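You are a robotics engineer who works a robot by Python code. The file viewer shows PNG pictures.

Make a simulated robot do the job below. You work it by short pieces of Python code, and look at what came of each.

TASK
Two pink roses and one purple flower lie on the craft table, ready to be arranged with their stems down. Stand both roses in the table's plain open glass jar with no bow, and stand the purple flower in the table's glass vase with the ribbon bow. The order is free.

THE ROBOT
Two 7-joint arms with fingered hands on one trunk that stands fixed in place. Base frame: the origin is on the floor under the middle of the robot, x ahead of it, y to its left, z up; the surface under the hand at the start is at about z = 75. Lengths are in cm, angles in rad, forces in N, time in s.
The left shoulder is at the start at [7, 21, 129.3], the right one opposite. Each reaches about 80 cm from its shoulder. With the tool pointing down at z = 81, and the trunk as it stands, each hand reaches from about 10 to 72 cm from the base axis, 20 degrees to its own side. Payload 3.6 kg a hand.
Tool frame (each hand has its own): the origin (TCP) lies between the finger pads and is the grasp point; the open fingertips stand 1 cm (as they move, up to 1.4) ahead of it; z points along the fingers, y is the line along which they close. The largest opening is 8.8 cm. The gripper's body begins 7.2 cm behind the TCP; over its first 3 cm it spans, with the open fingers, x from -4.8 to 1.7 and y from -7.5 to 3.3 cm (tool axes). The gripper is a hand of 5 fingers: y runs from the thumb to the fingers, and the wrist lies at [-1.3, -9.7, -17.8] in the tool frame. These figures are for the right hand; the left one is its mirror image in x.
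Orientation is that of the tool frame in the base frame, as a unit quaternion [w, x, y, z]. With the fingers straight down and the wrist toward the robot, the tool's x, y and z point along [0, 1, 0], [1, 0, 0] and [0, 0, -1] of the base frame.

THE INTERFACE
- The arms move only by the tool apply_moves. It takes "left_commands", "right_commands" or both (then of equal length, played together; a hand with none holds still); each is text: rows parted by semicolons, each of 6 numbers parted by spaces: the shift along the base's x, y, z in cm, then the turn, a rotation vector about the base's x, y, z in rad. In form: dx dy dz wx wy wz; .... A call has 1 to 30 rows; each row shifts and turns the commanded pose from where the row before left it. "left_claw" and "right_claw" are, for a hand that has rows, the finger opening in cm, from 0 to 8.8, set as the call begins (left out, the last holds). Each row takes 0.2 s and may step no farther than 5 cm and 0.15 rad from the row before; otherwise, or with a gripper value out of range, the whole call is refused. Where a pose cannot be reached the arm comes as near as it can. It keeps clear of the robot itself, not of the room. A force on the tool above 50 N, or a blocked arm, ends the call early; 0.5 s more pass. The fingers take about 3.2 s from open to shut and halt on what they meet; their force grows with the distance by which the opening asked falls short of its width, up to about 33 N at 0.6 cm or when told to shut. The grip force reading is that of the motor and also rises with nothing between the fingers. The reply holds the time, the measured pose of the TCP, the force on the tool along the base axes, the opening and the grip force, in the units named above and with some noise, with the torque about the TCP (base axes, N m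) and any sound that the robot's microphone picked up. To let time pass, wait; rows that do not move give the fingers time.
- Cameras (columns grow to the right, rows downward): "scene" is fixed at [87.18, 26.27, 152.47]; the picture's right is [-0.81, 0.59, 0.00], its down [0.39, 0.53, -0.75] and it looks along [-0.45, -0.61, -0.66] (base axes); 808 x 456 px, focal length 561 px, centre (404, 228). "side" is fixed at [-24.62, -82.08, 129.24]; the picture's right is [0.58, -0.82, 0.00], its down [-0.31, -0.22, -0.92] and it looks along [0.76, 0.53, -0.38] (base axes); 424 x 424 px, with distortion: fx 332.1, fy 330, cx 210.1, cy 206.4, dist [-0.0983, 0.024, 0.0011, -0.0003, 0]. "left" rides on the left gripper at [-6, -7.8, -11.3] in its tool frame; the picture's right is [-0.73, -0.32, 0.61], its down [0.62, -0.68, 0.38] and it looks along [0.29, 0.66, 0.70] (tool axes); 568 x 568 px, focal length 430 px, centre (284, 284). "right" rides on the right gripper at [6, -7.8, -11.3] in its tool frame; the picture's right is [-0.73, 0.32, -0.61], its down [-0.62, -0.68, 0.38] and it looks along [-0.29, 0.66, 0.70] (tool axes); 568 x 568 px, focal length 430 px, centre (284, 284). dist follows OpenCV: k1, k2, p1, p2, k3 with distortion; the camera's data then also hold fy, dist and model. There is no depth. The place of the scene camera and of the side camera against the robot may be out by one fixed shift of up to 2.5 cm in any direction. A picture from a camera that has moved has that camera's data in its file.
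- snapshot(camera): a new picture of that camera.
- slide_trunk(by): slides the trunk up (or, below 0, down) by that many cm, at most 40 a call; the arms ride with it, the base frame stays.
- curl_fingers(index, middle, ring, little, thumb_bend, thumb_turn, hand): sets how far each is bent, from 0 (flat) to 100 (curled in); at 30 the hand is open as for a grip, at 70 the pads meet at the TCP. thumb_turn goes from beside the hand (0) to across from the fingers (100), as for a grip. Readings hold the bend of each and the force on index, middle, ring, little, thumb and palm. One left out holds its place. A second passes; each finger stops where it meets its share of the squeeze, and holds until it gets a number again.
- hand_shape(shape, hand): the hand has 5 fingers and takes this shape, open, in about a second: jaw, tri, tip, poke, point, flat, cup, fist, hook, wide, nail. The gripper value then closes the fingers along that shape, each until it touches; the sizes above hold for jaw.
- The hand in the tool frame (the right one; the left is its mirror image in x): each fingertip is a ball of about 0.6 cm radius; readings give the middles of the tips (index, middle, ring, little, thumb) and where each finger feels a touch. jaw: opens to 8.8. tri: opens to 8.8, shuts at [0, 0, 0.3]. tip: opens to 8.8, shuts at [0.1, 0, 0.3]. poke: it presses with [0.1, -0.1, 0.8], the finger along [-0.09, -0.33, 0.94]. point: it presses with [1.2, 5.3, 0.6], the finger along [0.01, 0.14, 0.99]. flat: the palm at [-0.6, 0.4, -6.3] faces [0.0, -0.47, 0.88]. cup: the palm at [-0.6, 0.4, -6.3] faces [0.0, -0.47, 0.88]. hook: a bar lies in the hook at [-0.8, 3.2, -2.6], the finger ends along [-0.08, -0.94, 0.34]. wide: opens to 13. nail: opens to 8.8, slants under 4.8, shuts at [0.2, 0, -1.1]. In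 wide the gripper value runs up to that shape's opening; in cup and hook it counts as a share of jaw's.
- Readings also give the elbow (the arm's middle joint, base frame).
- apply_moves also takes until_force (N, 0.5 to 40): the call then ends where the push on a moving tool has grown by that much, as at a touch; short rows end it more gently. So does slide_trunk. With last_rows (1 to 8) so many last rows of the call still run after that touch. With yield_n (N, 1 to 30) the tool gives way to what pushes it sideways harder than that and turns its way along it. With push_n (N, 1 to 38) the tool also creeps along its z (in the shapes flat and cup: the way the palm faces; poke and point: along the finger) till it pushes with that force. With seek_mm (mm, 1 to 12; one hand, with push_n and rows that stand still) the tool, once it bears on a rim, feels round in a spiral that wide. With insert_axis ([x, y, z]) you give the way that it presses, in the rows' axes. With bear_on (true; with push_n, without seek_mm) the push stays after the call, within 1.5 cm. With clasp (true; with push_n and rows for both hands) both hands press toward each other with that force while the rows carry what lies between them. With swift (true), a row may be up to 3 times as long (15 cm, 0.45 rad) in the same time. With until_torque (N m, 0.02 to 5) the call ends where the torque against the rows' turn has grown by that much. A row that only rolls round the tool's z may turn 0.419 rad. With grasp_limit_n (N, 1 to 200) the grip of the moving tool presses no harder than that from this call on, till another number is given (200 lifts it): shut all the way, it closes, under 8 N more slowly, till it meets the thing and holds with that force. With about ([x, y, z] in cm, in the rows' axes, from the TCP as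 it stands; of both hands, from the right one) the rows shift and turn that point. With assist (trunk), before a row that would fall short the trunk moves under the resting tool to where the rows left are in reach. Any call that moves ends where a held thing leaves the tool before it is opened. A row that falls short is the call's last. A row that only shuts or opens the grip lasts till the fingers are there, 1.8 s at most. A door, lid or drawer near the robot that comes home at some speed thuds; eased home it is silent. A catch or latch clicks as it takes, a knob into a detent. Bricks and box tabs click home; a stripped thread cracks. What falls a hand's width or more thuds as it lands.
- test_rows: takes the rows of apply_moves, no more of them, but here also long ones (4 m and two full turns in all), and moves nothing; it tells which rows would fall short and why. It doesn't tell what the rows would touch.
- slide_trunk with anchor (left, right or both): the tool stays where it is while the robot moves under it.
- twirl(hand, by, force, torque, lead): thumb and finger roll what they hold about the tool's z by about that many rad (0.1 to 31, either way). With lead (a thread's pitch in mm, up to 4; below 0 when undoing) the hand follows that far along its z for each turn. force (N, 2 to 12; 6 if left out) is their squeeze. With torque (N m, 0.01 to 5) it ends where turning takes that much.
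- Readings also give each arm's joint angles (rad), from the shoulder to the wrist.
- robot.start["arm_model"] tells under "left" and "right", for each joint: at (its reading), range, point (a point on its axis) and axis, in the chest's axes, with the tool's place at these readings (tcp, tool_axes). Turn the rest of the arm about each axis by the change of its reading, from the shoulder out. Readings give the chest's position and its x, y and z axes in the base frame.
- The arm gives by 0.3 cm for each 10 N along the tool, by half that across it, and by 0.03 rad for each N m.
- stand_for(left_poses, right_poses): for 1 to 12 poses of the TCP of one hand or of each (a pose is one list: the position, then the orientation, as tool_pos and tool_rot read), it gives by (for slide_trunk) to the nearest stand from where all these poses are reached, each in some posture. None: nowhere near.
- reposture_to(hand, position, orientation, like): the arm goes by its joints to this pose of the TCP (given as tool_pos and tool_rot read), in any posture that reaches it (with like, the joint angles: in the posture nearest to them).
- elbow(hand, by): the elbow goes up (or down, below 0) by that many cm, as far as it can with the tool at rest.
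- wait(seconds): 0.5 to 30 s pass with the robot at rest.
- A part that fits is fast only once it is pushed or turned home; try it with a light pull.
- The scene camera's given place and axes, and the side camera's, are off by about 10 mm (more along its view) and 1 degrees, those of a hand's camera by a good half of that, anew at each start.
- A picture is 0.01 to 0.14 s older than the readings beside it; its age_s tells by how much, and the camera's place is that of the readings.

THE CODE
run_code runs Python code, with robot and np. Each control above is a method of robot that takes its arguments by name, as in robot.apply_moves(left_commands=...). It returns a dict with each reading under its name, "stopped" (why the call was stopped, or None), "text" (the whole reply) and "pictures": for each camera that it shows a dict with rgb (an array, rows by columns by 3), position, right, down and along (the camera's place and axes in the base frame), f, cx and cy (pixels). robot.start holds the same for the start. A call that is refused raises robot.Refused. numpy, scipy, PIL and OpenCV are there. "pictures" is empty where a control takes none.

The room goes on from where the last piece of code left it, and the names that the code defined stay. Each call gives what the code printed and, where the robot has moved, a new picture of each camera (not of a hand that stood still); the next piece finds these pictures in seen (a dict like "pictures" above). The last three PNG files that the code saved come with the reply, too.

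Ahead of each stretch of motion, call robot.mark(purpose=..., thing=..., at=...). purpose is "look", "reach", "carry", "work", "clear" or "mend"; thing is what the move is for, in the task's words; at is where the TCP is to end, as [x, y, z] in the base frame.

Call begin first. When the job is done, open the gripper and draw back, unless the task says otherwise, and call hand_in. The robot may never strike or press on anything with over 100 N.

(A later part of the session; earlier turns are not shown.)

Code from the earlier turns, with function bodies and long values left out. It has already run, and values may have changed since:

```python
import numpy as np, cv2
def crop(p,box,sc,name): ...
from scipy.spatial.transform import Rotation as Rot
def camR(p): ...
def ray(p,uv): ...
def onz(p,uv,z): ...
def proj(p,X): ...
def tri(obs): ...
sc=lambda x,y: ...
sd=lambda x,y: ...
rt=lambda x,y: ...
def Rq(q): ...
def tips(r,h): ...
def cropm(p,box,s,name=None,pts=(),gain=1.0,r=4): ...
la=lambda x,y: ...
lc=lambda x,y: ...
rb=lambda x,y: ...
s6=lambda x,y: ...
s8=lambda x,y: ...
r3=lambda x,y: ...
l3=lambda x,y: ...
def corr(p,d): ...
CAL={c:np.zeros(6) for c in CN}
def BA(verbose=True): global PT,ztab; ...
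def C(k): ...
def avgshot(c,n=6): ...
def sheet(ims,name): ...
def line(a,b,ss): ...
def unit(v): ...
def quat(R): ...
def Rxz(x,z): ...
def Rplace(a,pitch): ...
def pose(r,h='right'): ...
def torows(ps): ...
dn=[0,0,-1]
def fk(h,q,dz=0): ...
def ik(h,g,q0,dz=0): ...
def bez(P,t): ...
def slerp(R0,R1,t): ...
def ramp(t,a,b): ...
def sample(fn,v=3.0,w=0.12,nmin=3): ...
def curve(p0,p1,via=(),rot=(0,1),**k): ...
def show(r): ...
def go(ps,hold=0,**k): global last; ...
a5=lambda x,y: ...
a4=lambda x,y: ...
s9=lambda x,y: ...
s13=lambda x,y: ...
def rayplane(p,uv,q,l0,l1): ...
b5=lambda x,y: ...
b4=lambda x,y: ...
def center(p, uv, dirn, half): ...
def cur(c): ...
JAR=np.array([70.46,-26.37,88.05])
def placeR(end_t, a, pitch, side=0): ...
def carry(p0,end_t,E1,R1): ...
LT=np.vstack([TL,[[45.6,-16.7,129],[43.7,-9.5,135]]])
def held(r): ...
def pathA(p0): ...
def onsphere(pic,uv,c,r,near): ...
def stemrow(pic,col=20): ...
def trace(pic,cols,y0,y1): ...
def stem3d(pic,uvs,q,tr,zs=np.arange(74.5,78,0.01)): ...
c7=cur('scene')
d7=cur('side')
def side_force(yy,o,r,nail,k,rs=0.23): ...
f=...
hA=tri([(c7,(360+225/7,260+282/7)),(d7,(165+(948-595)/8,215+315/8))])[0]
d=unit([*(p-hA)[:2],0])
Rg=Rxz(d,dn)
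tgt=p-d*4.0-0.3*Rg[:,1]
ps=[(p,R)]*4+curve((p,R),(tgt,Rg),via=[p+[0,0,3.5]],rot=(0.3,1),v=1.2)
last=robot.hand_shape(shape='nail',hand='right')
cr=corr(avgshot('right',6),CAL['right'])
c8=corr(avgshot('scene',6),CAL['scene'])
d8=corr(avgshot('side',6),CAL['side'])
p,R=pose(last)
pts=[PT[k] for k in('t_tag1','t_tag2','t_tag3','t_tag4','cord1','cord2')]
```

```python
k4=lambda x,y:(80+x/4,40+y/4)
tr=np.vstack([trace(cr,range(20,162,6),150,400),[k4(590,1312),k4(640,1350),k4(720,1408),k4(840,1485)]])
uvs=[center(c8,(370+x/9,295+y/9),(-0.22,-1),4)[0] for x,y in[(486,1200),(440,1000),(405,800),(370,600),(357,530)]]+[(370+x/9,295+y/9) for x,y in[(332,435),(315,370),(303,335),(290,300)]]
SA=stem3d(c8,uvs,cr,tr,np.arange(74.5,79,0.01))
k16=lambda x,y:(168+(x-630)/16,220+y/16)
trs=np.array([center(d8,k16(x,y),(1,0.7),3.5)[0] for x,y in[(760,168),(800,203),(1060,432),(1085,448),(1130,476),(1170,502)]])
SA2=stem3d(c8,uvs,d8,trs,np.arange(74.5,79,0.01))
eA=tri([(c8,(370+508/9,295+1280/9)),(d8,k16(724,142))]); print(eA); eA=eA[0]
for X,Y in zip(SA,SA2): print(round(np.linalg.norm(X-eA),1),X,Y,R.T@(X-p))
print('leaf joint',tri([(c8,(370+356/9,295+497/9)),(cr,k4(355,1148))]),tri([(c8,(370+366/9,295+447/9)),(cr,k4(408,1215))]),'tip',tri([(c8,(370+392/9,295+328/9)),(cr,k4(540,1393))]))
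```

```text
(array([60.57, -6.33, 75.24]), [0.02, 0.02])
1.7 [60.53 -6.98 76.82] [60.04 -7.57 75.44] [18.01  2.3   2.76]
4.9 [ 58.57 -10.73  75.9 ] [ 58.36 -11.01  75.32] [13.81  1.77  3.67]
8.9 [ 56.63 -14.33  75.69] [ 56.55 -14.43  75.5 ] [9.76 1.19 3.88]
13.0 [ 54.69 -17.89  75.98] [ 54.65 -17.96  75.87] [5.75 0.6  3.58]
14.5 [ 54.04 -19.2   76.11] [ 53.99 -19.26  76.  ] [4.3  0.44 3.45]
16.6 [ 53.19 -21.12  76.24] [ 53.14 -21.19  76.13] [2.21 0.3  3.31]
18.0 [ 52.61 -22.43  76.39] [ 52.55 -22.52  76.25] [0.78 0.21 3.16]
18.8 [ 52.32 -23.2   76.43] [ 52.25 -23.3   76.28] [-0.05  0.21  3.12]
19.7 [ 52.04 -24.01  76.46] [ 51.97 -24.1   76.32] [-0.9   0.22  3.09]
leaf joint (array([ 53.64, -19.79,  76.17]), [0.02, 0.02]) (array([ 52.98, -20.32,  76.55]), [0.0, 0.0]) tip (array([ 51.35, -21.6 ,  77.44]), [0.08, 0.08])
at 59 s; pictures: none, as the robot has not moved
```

```python
NP=np.array([0.25,-0.12,-0.92])
d=unit([*(SA2[5]-SA2[8])[:2],0]); d=unit(d+unit([*(SA2[6]-SA2[8])[:2],0])); Rg=Rxz(d,dn); sp=np.array([52.27,-23.28,76.29]); tgt=sp-Rg@NP; print(d,tgt)
robot.mark(purpose='mend',thing='pink rose',at=[float(v) for v in tgt])
go(curve(pose(last),(tgt,Rg),v=0.28),right_claw=1.6,until_force=2.5)
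p,R=pose(last); print('stem in tool',R.T@(sp-p))
pr=robot.snapshot(camera='right')['pictures']['right']; cropm(corr(pr,CAL['right']),(180,260,400,480),5,'a.png',[sp,p+R@NP],1.5)
```

```text
[0.36 0.93 0.  ] [ 52.29 -23.56  75.37]
stopped: None
clock: 64.2
left_tool_pos: [53.42, -10.77, 117.59]
right_tool_pos: [52.24, -23.37, 75.4]
right_tool_rot: [-0.002, 0.822, 0.57, 0.001]
right_wrist_force: [-0.7, 0.2, 1.5]
right_moment: [-0.03, -0.01, -0.01]
right_grip_width: 1.61
right_finger_force: 0.1
right_shape: nail
right_bend: [72.0, 93.0, 95.0, 96.0, 50.0, 100.0]
right_finger forces: [0.0, 1.3, 0.1, 0.0, 0.0, 0.0]
right_fingertips: [[0.18, 1.45, -0.97], [-0.74, -0.34, -4.0], [-2.14, -0.56, -4.56], [-3.1, -0.71, -5.18], [0.19, -1.49, -1.12]]
right_touch: [-, [-1.14, 1.59, -1.93], -, -, -]
right_joint angles: [1.091, 0.583, -2.1, 1.337, 0.319, -0.838, 2.047]
right_elbow: [30.46, -35.94, 115.16]
right joints allow a turn about the tool's z of: [1.571, -1.92]
trunk travel left (down, up): [-82.8, 11.2]
chest position: [0.34, -0.12, 129.34]
stem in tool [ 0.1  -0.01 -0.89]
at 64 s; pictures: scene, right, side, a.png
```

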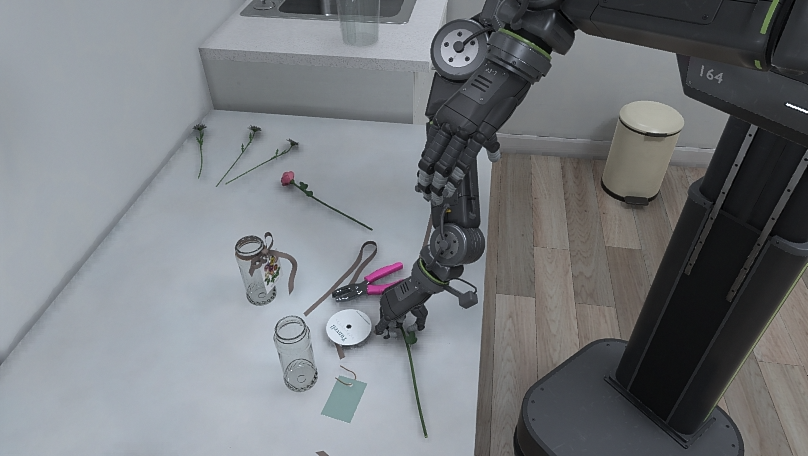

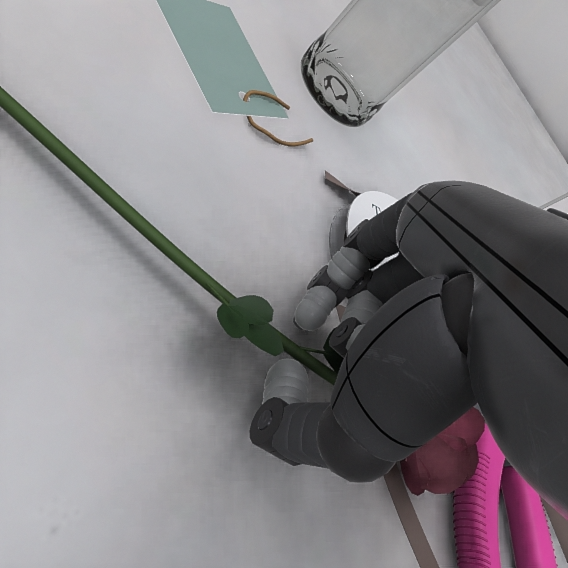

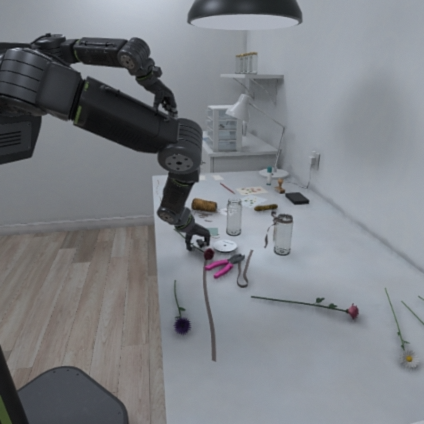

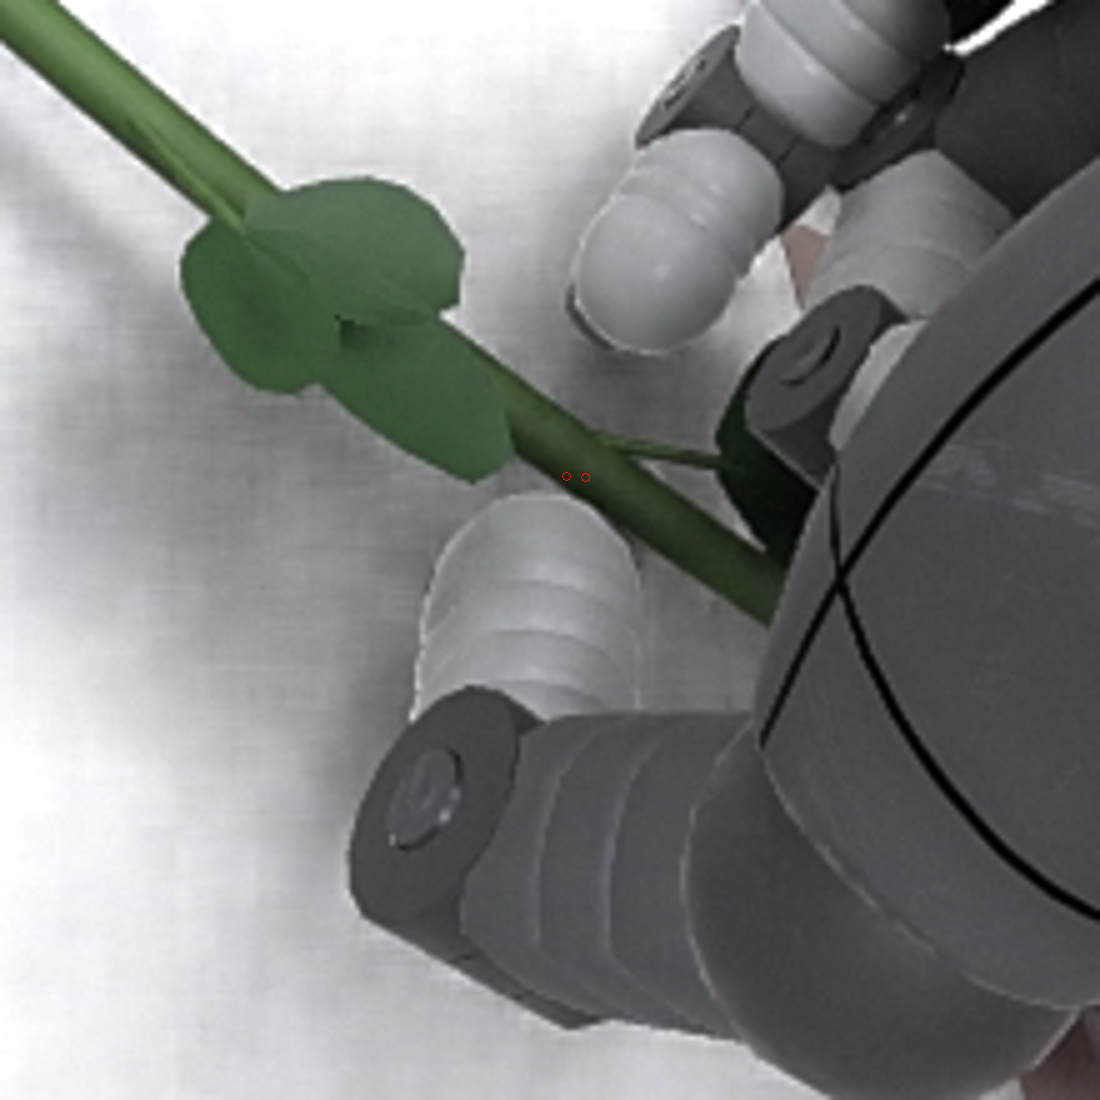

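```python
def fs(r): print(r['clock'],r['stopped'],r['right_finger_force'],r['right_finger forces'],r['right_fingertips'][0::4],r.get('right_touch'))
robot.mark(purpose='mend',thing='pink rose',at=[float(v) for v in last['right_tool_pos']])
last=robot.apply_moves(right_commands='0 0 0 0 0 0; 0 0 0 0 0 0',right_claw=0,grasp_limit_n=3); fs(last)
print(stemrow(last['pictures']['right']))
f=last['right_finger forces']
if f[0]>0.8 and f[4]>0.8:
    robot.mark(purpose='carry',thing='pink rose',at=[float(v) for v in np.array(last['right_tool_pos'])+[0,0,2.4]])
    last=robot.apply_moves(right_commands='; '.join(['0 0 0.6 0 0 0']*4)); fs(last)
    print([stemrow(robot.snapshot(camera='right')['pictures']['right']) for i in range(8)])
```

```text
66.0 None 3.4 [2.0, 0.3, 0.1, 0.1, 2.0, 0.0] [[0.33, 0.53, -1.11], [0.21, -0.92, -1.24]] [[0.31, 0.11, -1.23], None, None, None, [0.16, -0.44, -1.12]]
Traceback (most recent call last):
  File "code36", line 5, in <module>
    print(stemrow(last['pictures']['right']))
                  ~~~~~~~~~~~~~~~~^^^^^^^^^
KeyError: 'right'
at 66 s; pictures: scene, right, side
```

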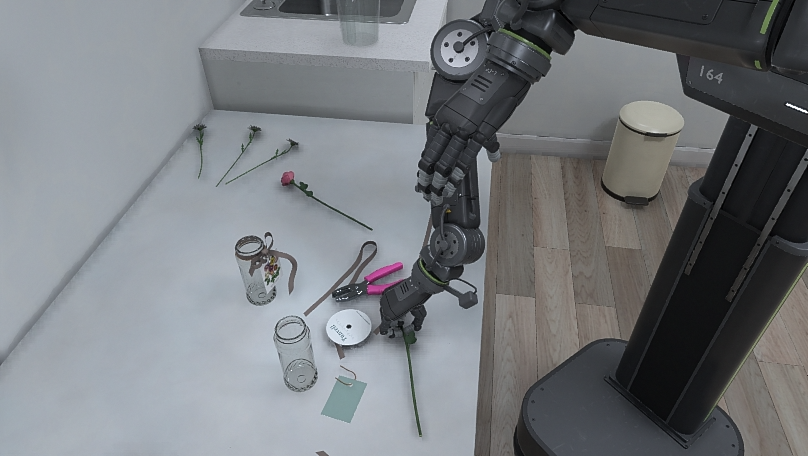

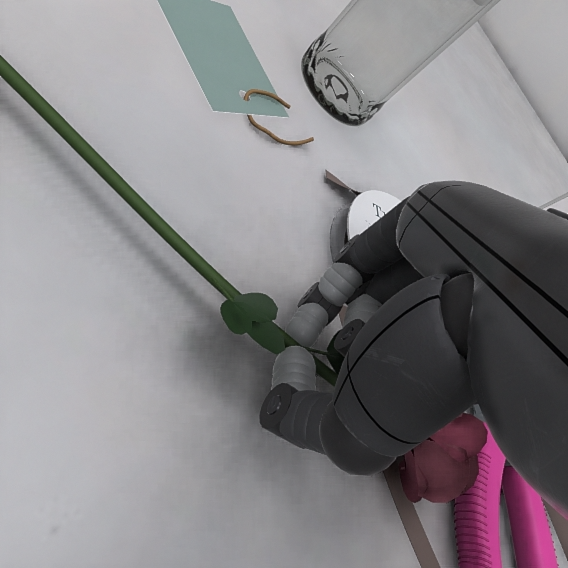

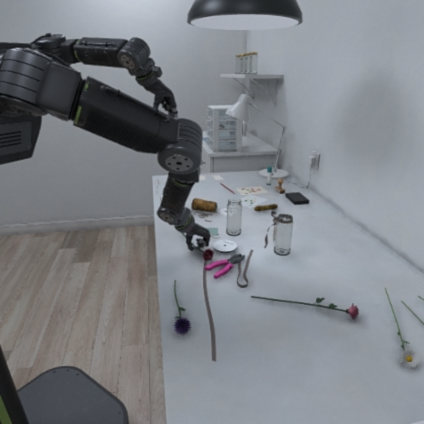

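```python
robot.mark(purpose='carry',thing='pink rose',at=[float(v) for v in np.array(last['right_tool_pos'])+[0,0,2.4]])
last=robot.apply_moves(right_commands='; '.join(['0 0 0.6 0 0 0']*4)); fs(last)
print([stemrow(robot.snapshot(camera='right')['pictures']['right']) for i in range(8)])
last=robot.wait(seconds=0.5); fs(last)
```

```text
67.3 None 3.3 [1.8, 0.0, 0.0, 0.0, 1.9, 0.2] [[0.33, 0.53, -1.11], [0.21, -0.92, -1.24]] [[0.24, 0.0, -1.12], None, None, None, [0.24, -0.38, -1.12]]
[None, None, None, None, None, None, None, None]
68.5 None 2.9 [1.8, 0.0, 0.0, 0.0, 1.8, 0.0] [[0.33, 0.53, -1.11], [0.21, -0.92, -1.24]] [[0.21, 0.03, -1.08], None, None, None, [0.18, -0.38, -1.01]]
at 69 s; pictures: scene, right, side
```

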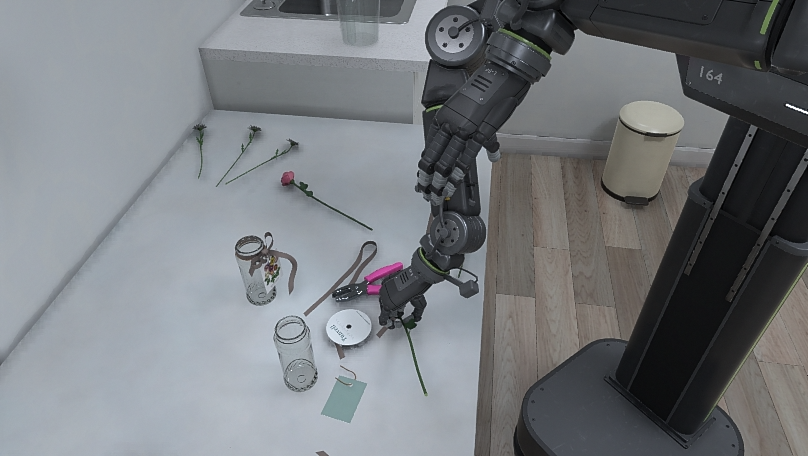

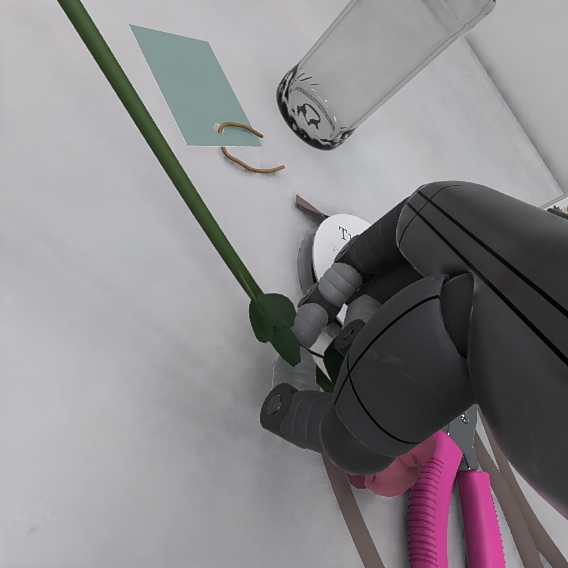

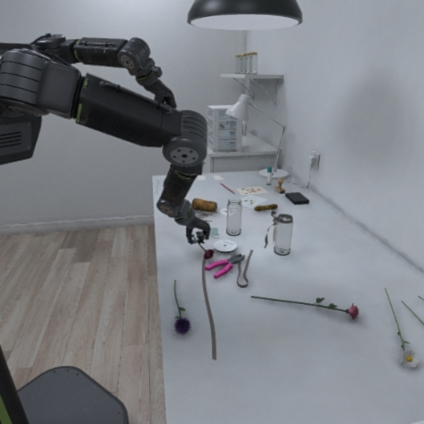

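```python
def stemcol(pic,row=100):
    a=pic['rgb'][row-2:row+3,:330].astype(float).mean(0); g=(a[:,1]-a[:,2])/(a[:,1]+10); m=(g>0.17)&(a[:,1]>a[:,0])
    return round(float(np.where(m)[0].mean()),1) if m.any() else None
def sh(c='right'): return robot.snapshot(camera=c)['pictures'][c]
print(stemcol(seen['right']))
for i in range(3):
    last=robot.wait(seconds=0.5); fs(last); pr=sh(); print(stemcol(pr))
cropm(corr(pr,CAL['right']),(200,240,440,510),4,'a.png',[],1.6)
```

```text
131.0
71.3 None 3.1 [1.8, 0.1, 0.0, 0.0, 1.8, 0.0] [[0.33, 0.53, -1.11], [0.21, -0.92, -1.24]] [[0.18, 0.02, -1.12], None, None, None, [0.23, -0.39, -1.16]]
131.0
71.9 None 2.9 [1.9, 0.0, 0.0, 0.1, 1.8, 0.0] [[0.33, 0.53, -1.11], [0.21, -0.92, -1.24]] [[0.22, 0.07, -1.11], None, None, None, [0.12, -0.37, -1.05]]
131.0
72.6 None 3.4 [2.5, 0.0, 0.0, 0.0, 2.4, 0.1] [[0.33, 0.53, -1.11], [0.25, -0.88, -1.08]] [[0.28, 0.1, -1.13], None, None, None, [0.18, -0.33, -1.06]]
131.5
at 73 s; pictures: scene, side, a.png
```

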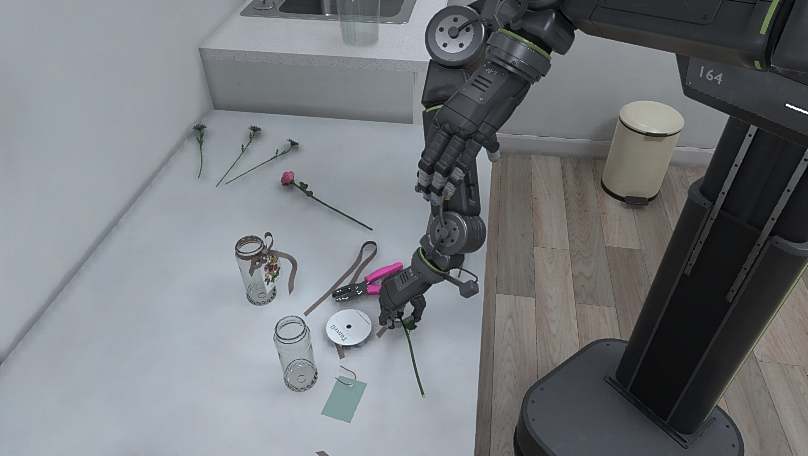

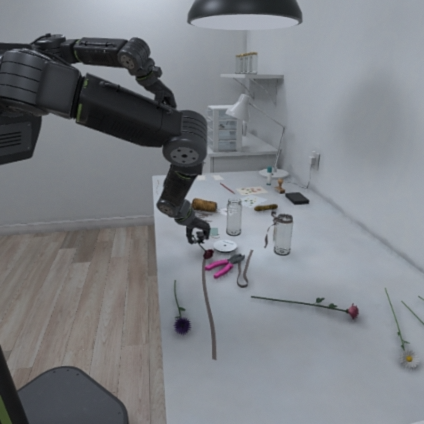

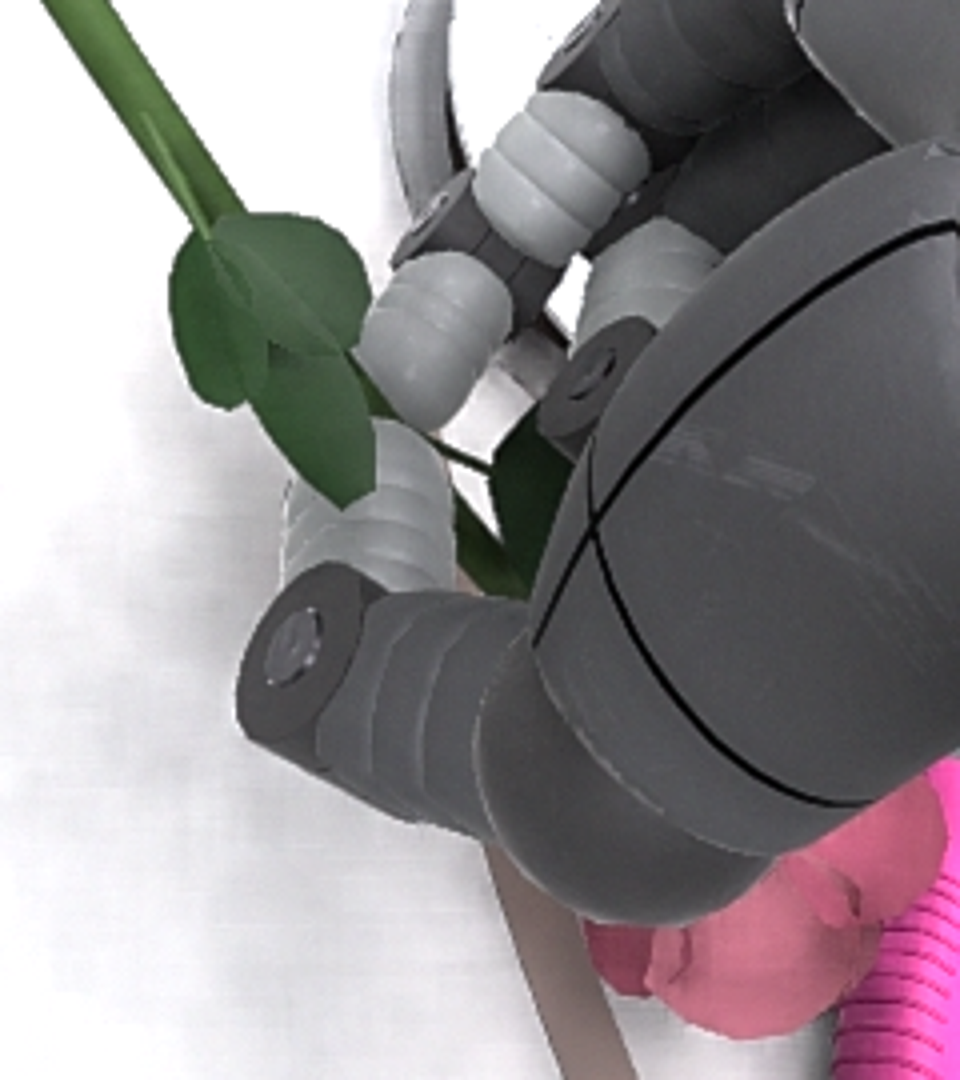

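```python
robot.mark(purpose='carry',thing='pink rose',at=[float(v) for v in np.array(last['right_tool_pos'])+[0,0,1.2]])
last=robot.apply_moves(right_commands='; '.join(['0 0 0 0 0 0']*4),grasp_limit_n=8); fs(last); print(stemcol(sh()))
if last['right_finger forces'][4]>3:
    last=robot.apply_moves(right_commands='; '.join(['0 0 0.4 0 0 0']*3)); fs(last); print(stemcol(sh()))
```

```text
73.6 None 3.7 [3.5, 0.1, 0.1, 0.1, 3.5, 0.0] [[0.39, 0.42, -1.02], [0.36, -0.89, -1.06]] [[0.25, -0.07, -1.12], None, None, None, [0.27, -0.39, -1.11]]
132.0
74.8 None 3.2 [3.5, 0.0, 0.0, 0.0, 3.4, 0.1] [[0.39, 0.42, -1.02], [0.36, -0.89, -1.06]] [[0.32, -0.06, -0.99], None, None, None, [0.27, -0.4, -1.02]]
164.0
at 75 s; pictures: scene, right, side
```

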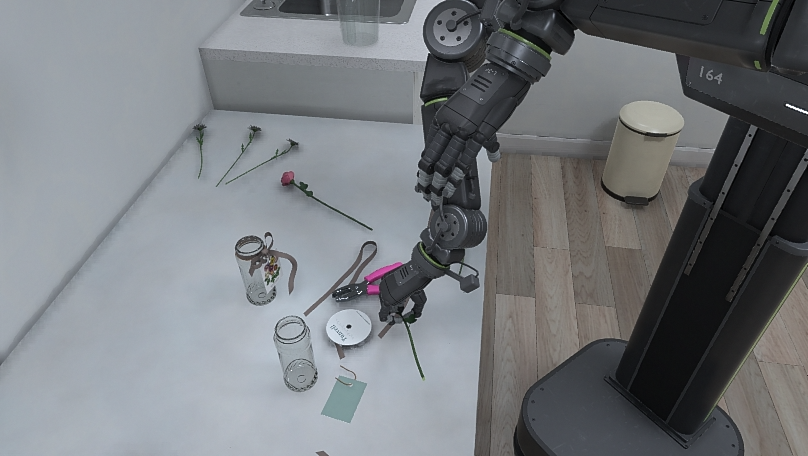

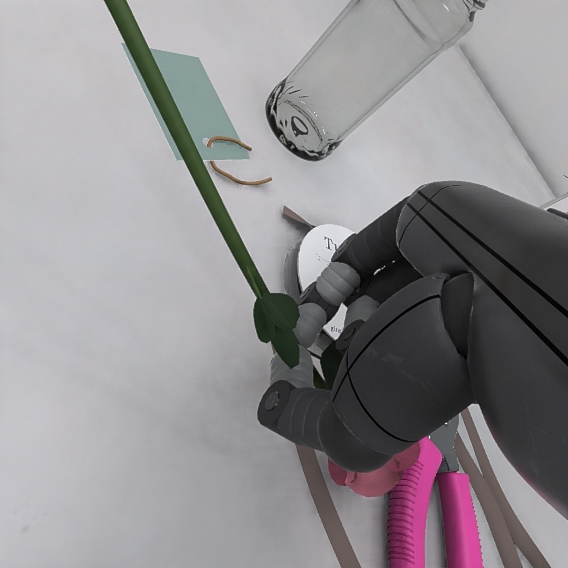

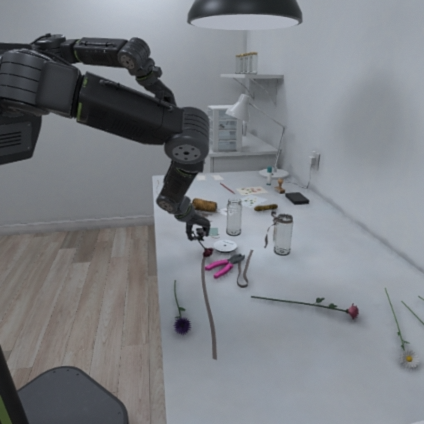

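```python
p,R=pose(last); c9,d9,cr=cur('scene'),cur('side'),cur('right'); GP=np.array([0.3,-0.22,-1.03])
X=onsphere(c9,(423,379),p+R@GP,18.9,p+R@[16,0,-10]); print(R.T@(X-p))
h=tri([(cr,(374,456)),(d9,(208,251.7))]); print(h,R.T@(h[0]-p))
sheet([cropm(c9,(360,280,445,400),7,None,[X],1.4),cropm(d9,(160,200,225,275),11,None,[X],1.5)],'a.png')
cropm(cr,(200,240,440,510),4,'b.png',[],1.7)
last=robot.wait(seconds=2); fs(last); print(last['right_mean force'],last['left_mean force'],last['right_moment'],stemcol(sh()))
```

```text
[17.29  1.79 -9.05]
(array([ 50.2 , -29.21,  77.83]), [0.1, 0.1]) [-6.19 -0.03  1.04]
79.1 None 3.7 [3.2, 0.0, 0.0, 0.0, 3.3, 0.0] [[0.24, 0.49, -0.94], [0.18, -0.78, -1.25]] [[0.27, 0.13, -1.09], None, None, None, [0.3, -0.47, -1.09]]
[-0.01, 0.07, 0.03] [0.07, 0.05, 0.19] [0.01, 0.0, -0.01] 168.0
at 79 s; pictures: scene, side, a.png, b.png
```

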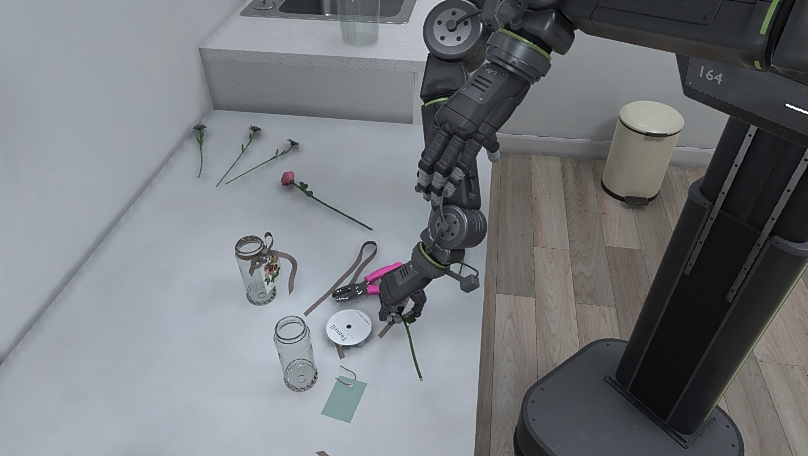

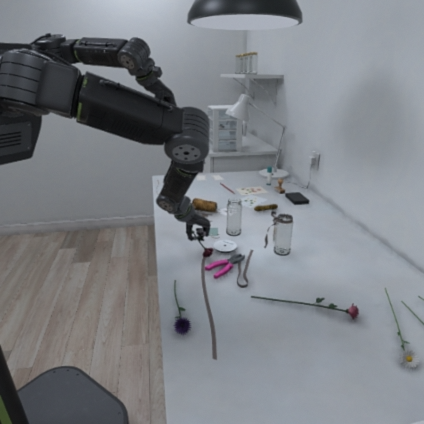

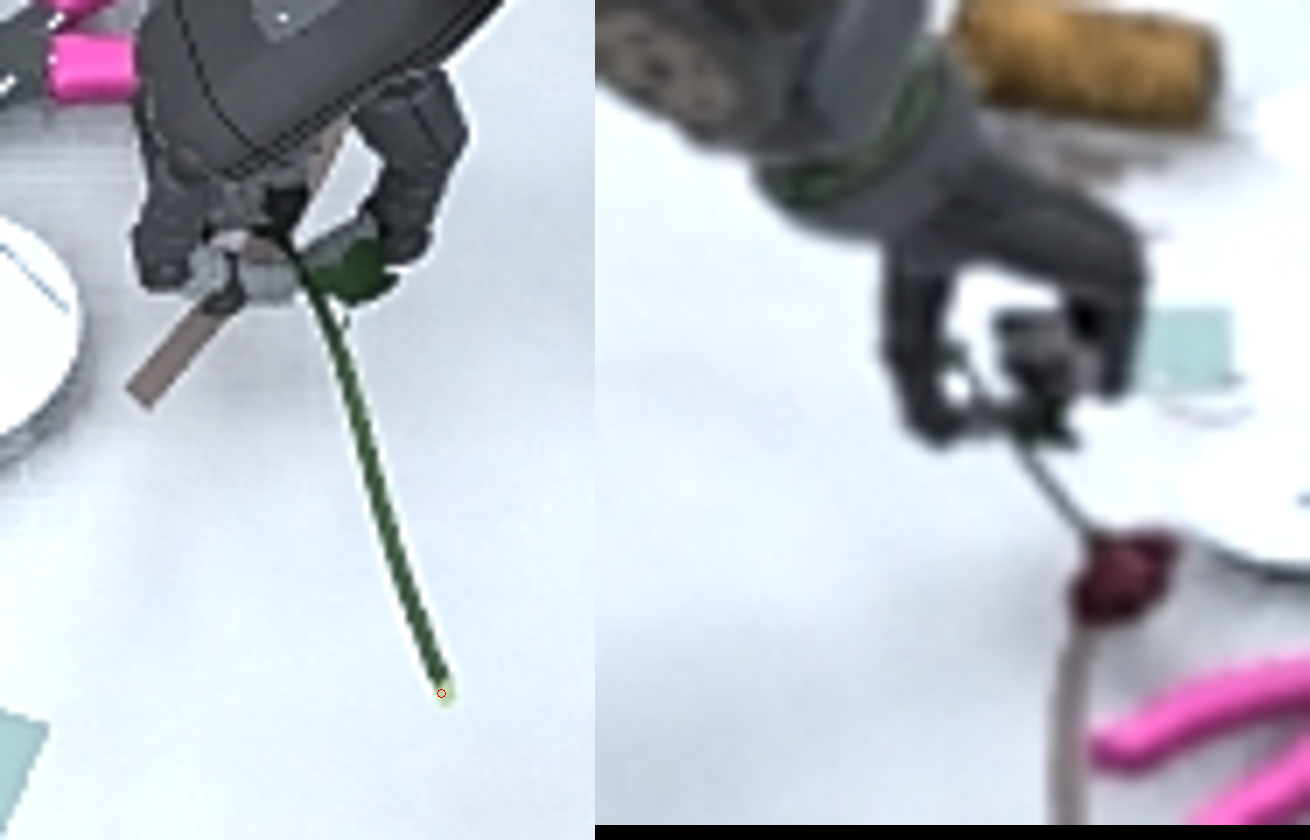

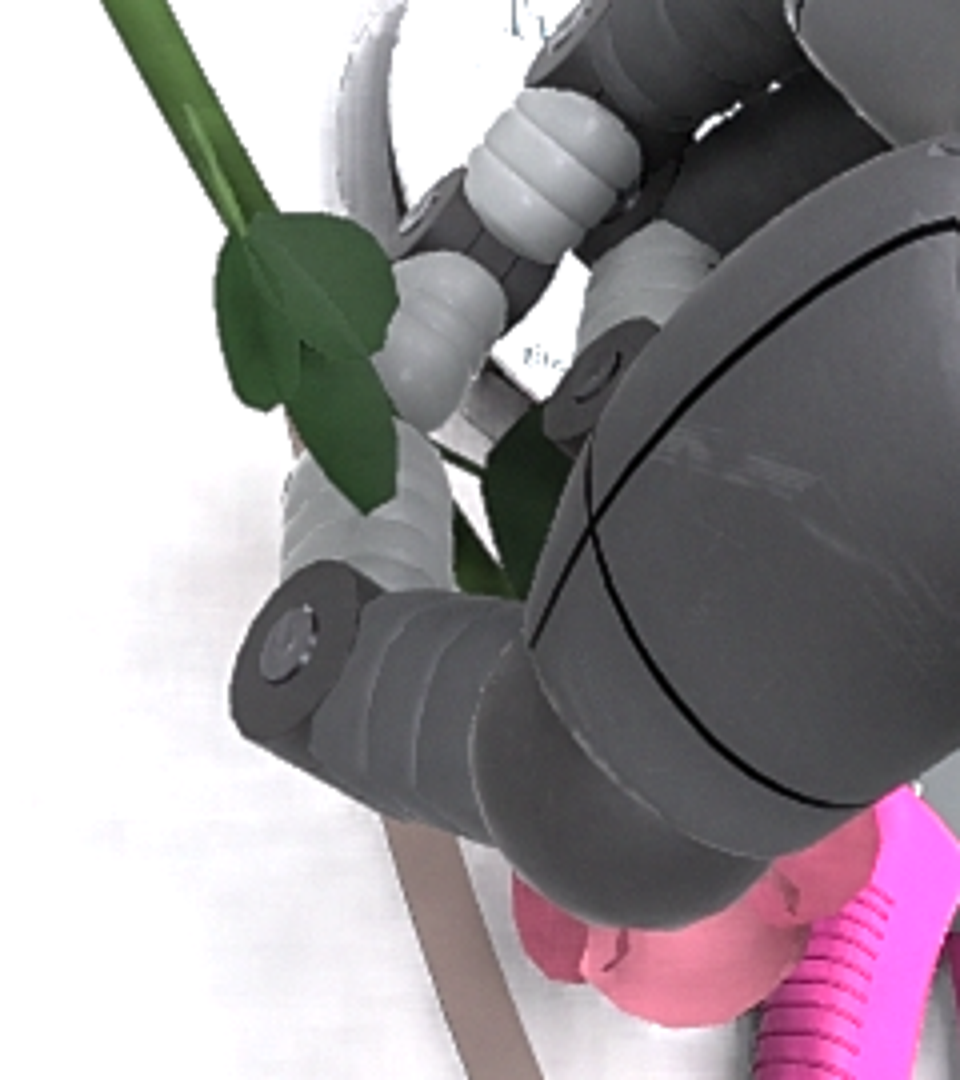

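```python
robot.mark(purpose='carry',thing='pink rose',at=[float(v) for v in np.array(last['right_tool_pos'])+[0,0,2]])
last=robot.apply_moves(right_commands='; '.join(['0 0 0.5 0 0 0']*4)); fs(last); print([stemcol(sh()) for i in range(5)])
```

```text
80.6 None 3.6 [3.3, 0.0, 0.0, 0.1, 3.2, 0.1] [[0.24, 0.49, -0.94], [0.18, -0.78, -1.25]] [[0.3, 0.1, -1.08], None, None, None, [0.3, -0.35, -1.06]]
[169.0, 167.5, 168.0, 168.5, 168.0]
at 81 s; pictures: scene, right, side
```

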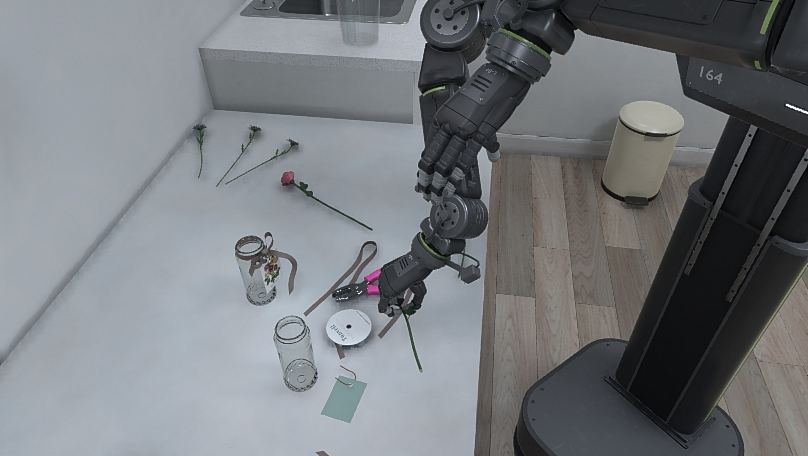

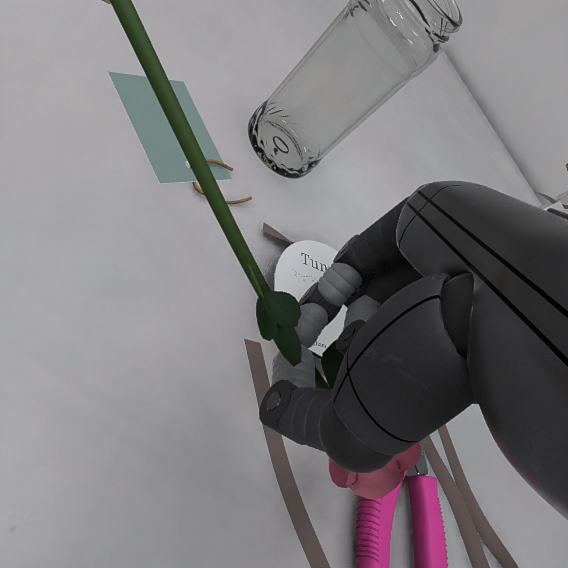

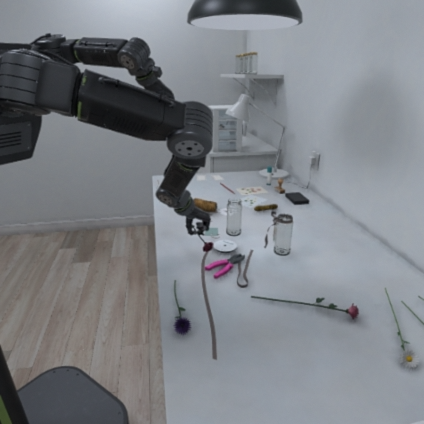

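```python
p,R=pose(last); c9=cur('scene')
X=onsphere(c9,(420.6,372.3),p+R@GP,18.9,p+R@[16,0,-10]); endA=R.T@(X-p); print(endA); headA=np.array([-6.2,0,1.1])
def placeR(end_t,a,pitch,side=0):
    R0=Rplace(a,pitch); want=unit(R0[:,0]+np.tan(np.radians(side))*R0[:,1]); have=unit(R0@(end_t-GP)); ax=np.cross(have,want)
    return Rot.from_rotvec(unit(ax)*np.arcsin(np.linalg.norm(ax))).as_matrix()@R0, want
for a in(-15,-25,-35):
    RA,ax=placeR(endA,a,10); hd=unit([np.cos(np.radians(a)),np.sin(np.radians(a)),0]); E1=JAR+0.4*hd-ax*3.5; p1=E1-RA@endA
    ps=curve((p,R),(p1,RA),via=[p+[-1,-12,13],p1+[-9,-2,2]],rot=(0.0,0.95),v=2.6,w=0.12)
    q,e=ik('right',(p1+ax*15.5,RA),np.array(last['right_joint angles'])); w=p1+ax*15.5+RA@[-1.3,-9.7,-17.8]
    print(a,len(ps),p1,'ik',q,round(e,2),np.linalg.norm(w-[7,-21,129.3]),'wrist clearance',min(np.linalg.norm(LT-(q+Q@[-1.3,-9.7,-17.8]),axis=1).min() for q,Q in ps))
    print(robot.test_rows(right_commands=torows(ps[::2]+[ps[-1],(p1+ax*8,RA),(p1+ax*15.5,RA)]))['text'])
print([(float(round(np.linalg.norm((q+Q@endA-JAR)[:2]),1)),float(round((q+Q@endA)[2],1))) for q,Q in ps[::2]])
```

```text
[17.41  2.19 -8.69]
-15 25 [ 75.57 -27.45 110.62] ik [ 1.03  0.38 -2.1   0.47 -1.57 -0.94  1.64] 0.0 59.5177768337401 wrist clearance 18.71153907534614
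every row is in reach
right fingertips at the last pose, as now bent (base frame): [[72.2, -26.1, 94.7], [68.5, -25.9, 94.9], [67.5, -25.7, 96.1], [66.9, -25.5, 97.0], [71.7, -27.3, 94.9]]
-25 24 [ 75.31 -28.32 110.62] ik [ 1.04  0.42 -2.01  0.65 -1.32 -0.89  1.31] 0.0 58.50887416591628 wrist clearance 17.138098884669702
every row is in reach
right fingertips at the last pose, as now bent (base frame): [[72.2, -26.4, 94.7], [68.6, -25.6, 94.9], [67.7, -25.2, 96.1], [67.1, -24.9, 97.0], [71.5, -27.5, 94.9]]
-35 23 [ 74.9  -29.13 110.62] ik [ 1.03  0.4  -1.95  0.71 -1.08 -0.91  1.04] 0.0 58.068545353348135 wrist clearance 15.39288520784993
every row is in reach
right fingertips at the last pose, as now bent (base frame): [[72.2, -26.7, 94.7], [68.8, -25.3, 94.9], [67.9, -24.7, 96.1], [67.4, -24.3, 96.9], [71.3, -27.6, 94.9]]
[(20.9, 89.8), (20.4, 91.0), (20.1, 92.8), (20.2, 93.6), (19.9, 93.5), (18.9, 93.0), (17.1, 92.4), (14.5, 91.8), (11.1, 91.5), (6.9, 91.5), (1.8, 91.7), (1.0, 91.5)]
at 84 s; pictures: scene, side
```

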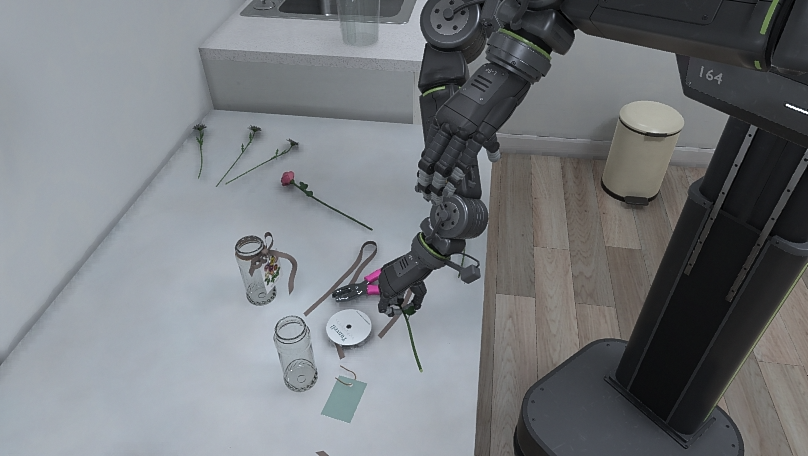

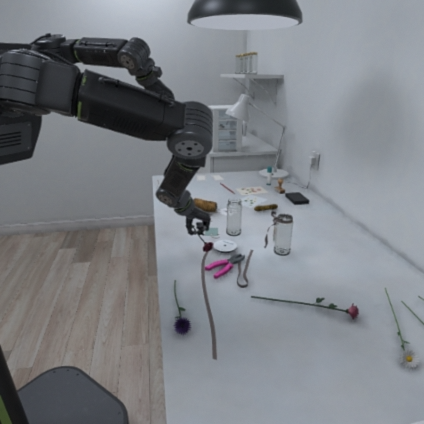

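```python
a=-25; RA,ax=placeR(endA,a,10); hd=unit([np.cos(np.radians(a)),np.sin(np.radians(a)),0]); E1=JAR+0.4*hd-ax*3.5; p1=E1-RA@endA
robot.mark(purpose='carry',thing='pink rose',at=[float(v) for v in p1+ax*15.5])
go(curve((p,R),(p1,RA),via=[p+[0,-8,14],p1+[-8,-1,2]],rot=(0.0,0.97),v=2.3,w=0.105))
print([stemcol(sh()) for i in range(4)])
```

```text
stopped: None
clock: 89.8
left_tool_pos: [53.44, -10.77, 117.59]
right_tool_pos: [75.47, -28.39, 110.49]
right_tool_rot: [0.759, 0.086, 0.61, -0.21]
right_wrist_force: [0.2, 0.1, 0.0]
right_moment: [-0.03, 0.01, 0.0]
right_grip_width: 0.0
right_finger_force: 3.5
right_shape: nail
right_bend: [75.0, 98.0, 100.0, 100.0, 51.0, 100.0]
right_finger forces: [3.7, 0.0, 0.1, 0.1, 3.5, 0.0]
right_fingertips: [[0.38, 0.41, -1.07], [-0.73, -0.23, -4.7], [-2.13, -0.56, -5.16], [-3.02, -0.53, -5.71], [0.19, -0.76, -1.02]]
right_touch: [[0.27, -0.06, -1.12], -, -, -, [0.19, -0.41, -1.03]]
right_joint angles: [1.454, 0.693, -2.094, 1.201, -1.051, -0.749, 1.004]
right_elbow: [31.74, -38.33, 125.09]
right joints allow a turn about the tool's z of: [1.047, -2.618]
trunk travel left (down, up): [-82.8, 11.2]
chest position: [0.4, -0.09, 129.19]
[158.0, 159.5, 160.5, 158.5]
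at 90 s; pictures: scene, right, side
```

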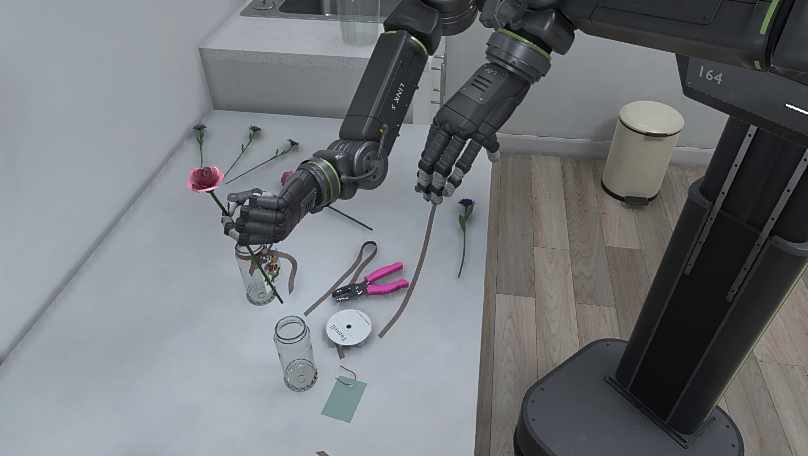

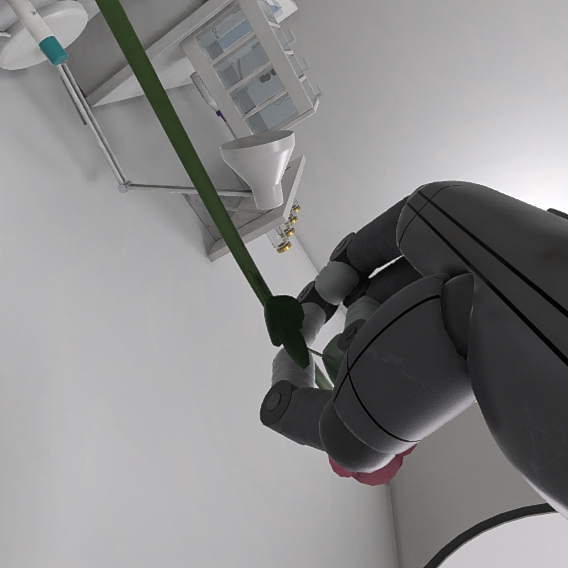

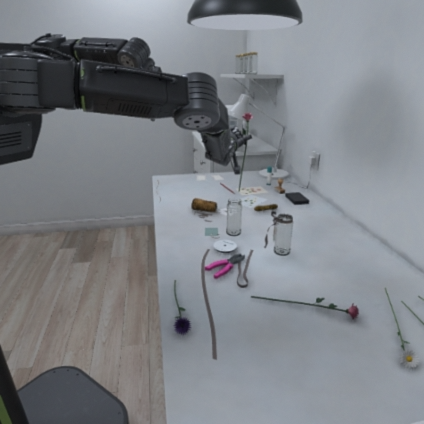

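```python
p,R=pose(last); c9,d9=cur('scene'),cur('side')
ring=lambda c,r:[c+r*np.array([np.cos(t),np.sin(t),0]) for t in np.linspace(0,2*np.pi,12,endpoint=False)]
pts=[p+R@endA,JAR]+ring(JAR,2.25)
sheet([cropm(c9,(255,275,315,345),12,None,pts,1.3),cropm(d9,(220,165,255,215),18,None,pts,1.3)],'a.png')
```

```text
at 90 s; pictures: a.png
```

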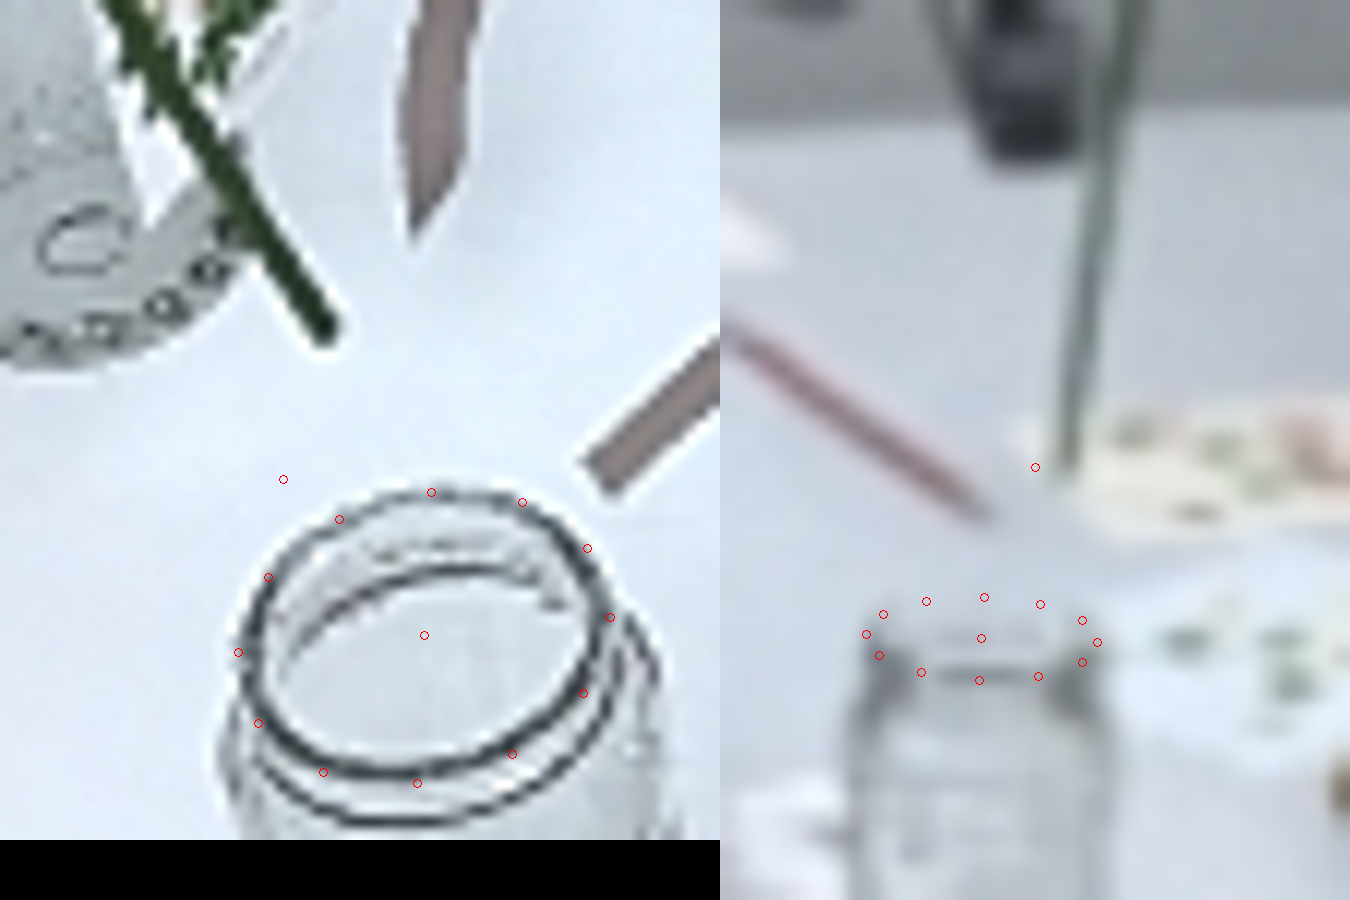

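```python
E,res=tri([(c9,(255+327/12,275+337/12)),(d9,(220+(1067-720)/18,165+474/18))]); endA=R.T@(E-p); print(E,res,endA,np.linalg.norm(endA-GP))
RA,ax=placeR(endA,-25,10)
def endpath(p0,end_t,Es,R1,rot=(0,0.6),**k):
    E0=p0[0]+p0[1]@end_t
    def fn(t):
        Q=slerp(p0[1],R1,ramp(t,*rot)); return bez([E0,*Es],t)-Q@end_t,Q
    return sample(fn,**k)
M=JAR+0.15*hd
ps=endpath((p,R),endA,[M-ax*3.3,M-ax*2.5,M+ax*2.0],RA,v=1.0,w=0.04)
print([(q+Q@endA-JAR) for q,Q in ps]); c=stemcol(sh()); print(c)
assert abs(c-159)<5 and abs(np.linalg.norm(endA-GP)-18.9)<0.6
robot.mark(purpose='carry',thing='pink rose',at=[float(v) for v in ps[-1][0]+ax*10])
go(ps); print(stemcol(sh()))
p,R=pose(last); c9,d9=corr(sh('scene'),CAL['scene']),corr(sh('side'),CAL['side']); pts=[p+R@endA]
sheet([cropm(c9,(255,275,315,345),12,None,pts,1.3),cropm(d9,(220,175,255,225),18,None,pts,1.3)],'a.png')
```

```text
[ 70.3  -28.15  91.84] [0.07, 0.07] [17.03  0.37 -9.18] 18.62158935070716
[array([-0.16, -1.78,  3.79]), array([ 0.05, -1.4 ,  3.63]), array([ 0.26, -0.95,  3.32]), array([ 0.4 , -0.54,  2.71]), array([ 0.37, -0.29,  1.79]), array([ 0.26, -0.15,  0.85]), array([ 0.12, -0.06, -0.09]), array([-0.03,  0.01, -1.03]), array([-0.13,  0.06, -1.66]), array([-0.18,  0.08, -1.97])]
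159.5
stopped: None
clock: 94.7
left_tool_pos: [53.43, -10.77, 117.59]
right_tool_pos: [74.0, -27.71, 105.1]
right_tool_rot: [0.779, 0.115, 0.589, -0.183]
right_wrist_force: [-0.1, 0.8, -0.5]
right_moment: [-0.01, -0.04, -0.01]
right_grip_width: 0.0
right_finger_force: 3.3
right_shape: nail
right_bend: [75.0, 98.0, 100.0, 100.0, 51.0, 100.0]
right_finger forces: [3.7, 0.0, 0.0, 0.0, 3.7, 0.0]
right_fingertips: [[0.38, 0.41, -1.07], [-0.73, -0.23, -4.7], [-2.13, -0.56, -5.16], [-3.02, -0.53, -5.71], [0.19, -0.76, -1.02]]
right_touch: [[0.25, -0.03, -1.11], -, -, -, [0.12, -0.48, -1.05]]
right_joint angles: [1.278, 0.609, -2.065, 1.044, -1.178, -0.922, 1.155]
right_elbow: [32.1, -36.28, 120.1]
right joints allow a turn about the tool's z of: [0.698, -2.443]
trunk travel left (down, up): [-82.8, 11.2]
chest position: [0.39, -0.08, 129.19]
159.5
at 95 s; pictures: scene, right, side, a.png
```

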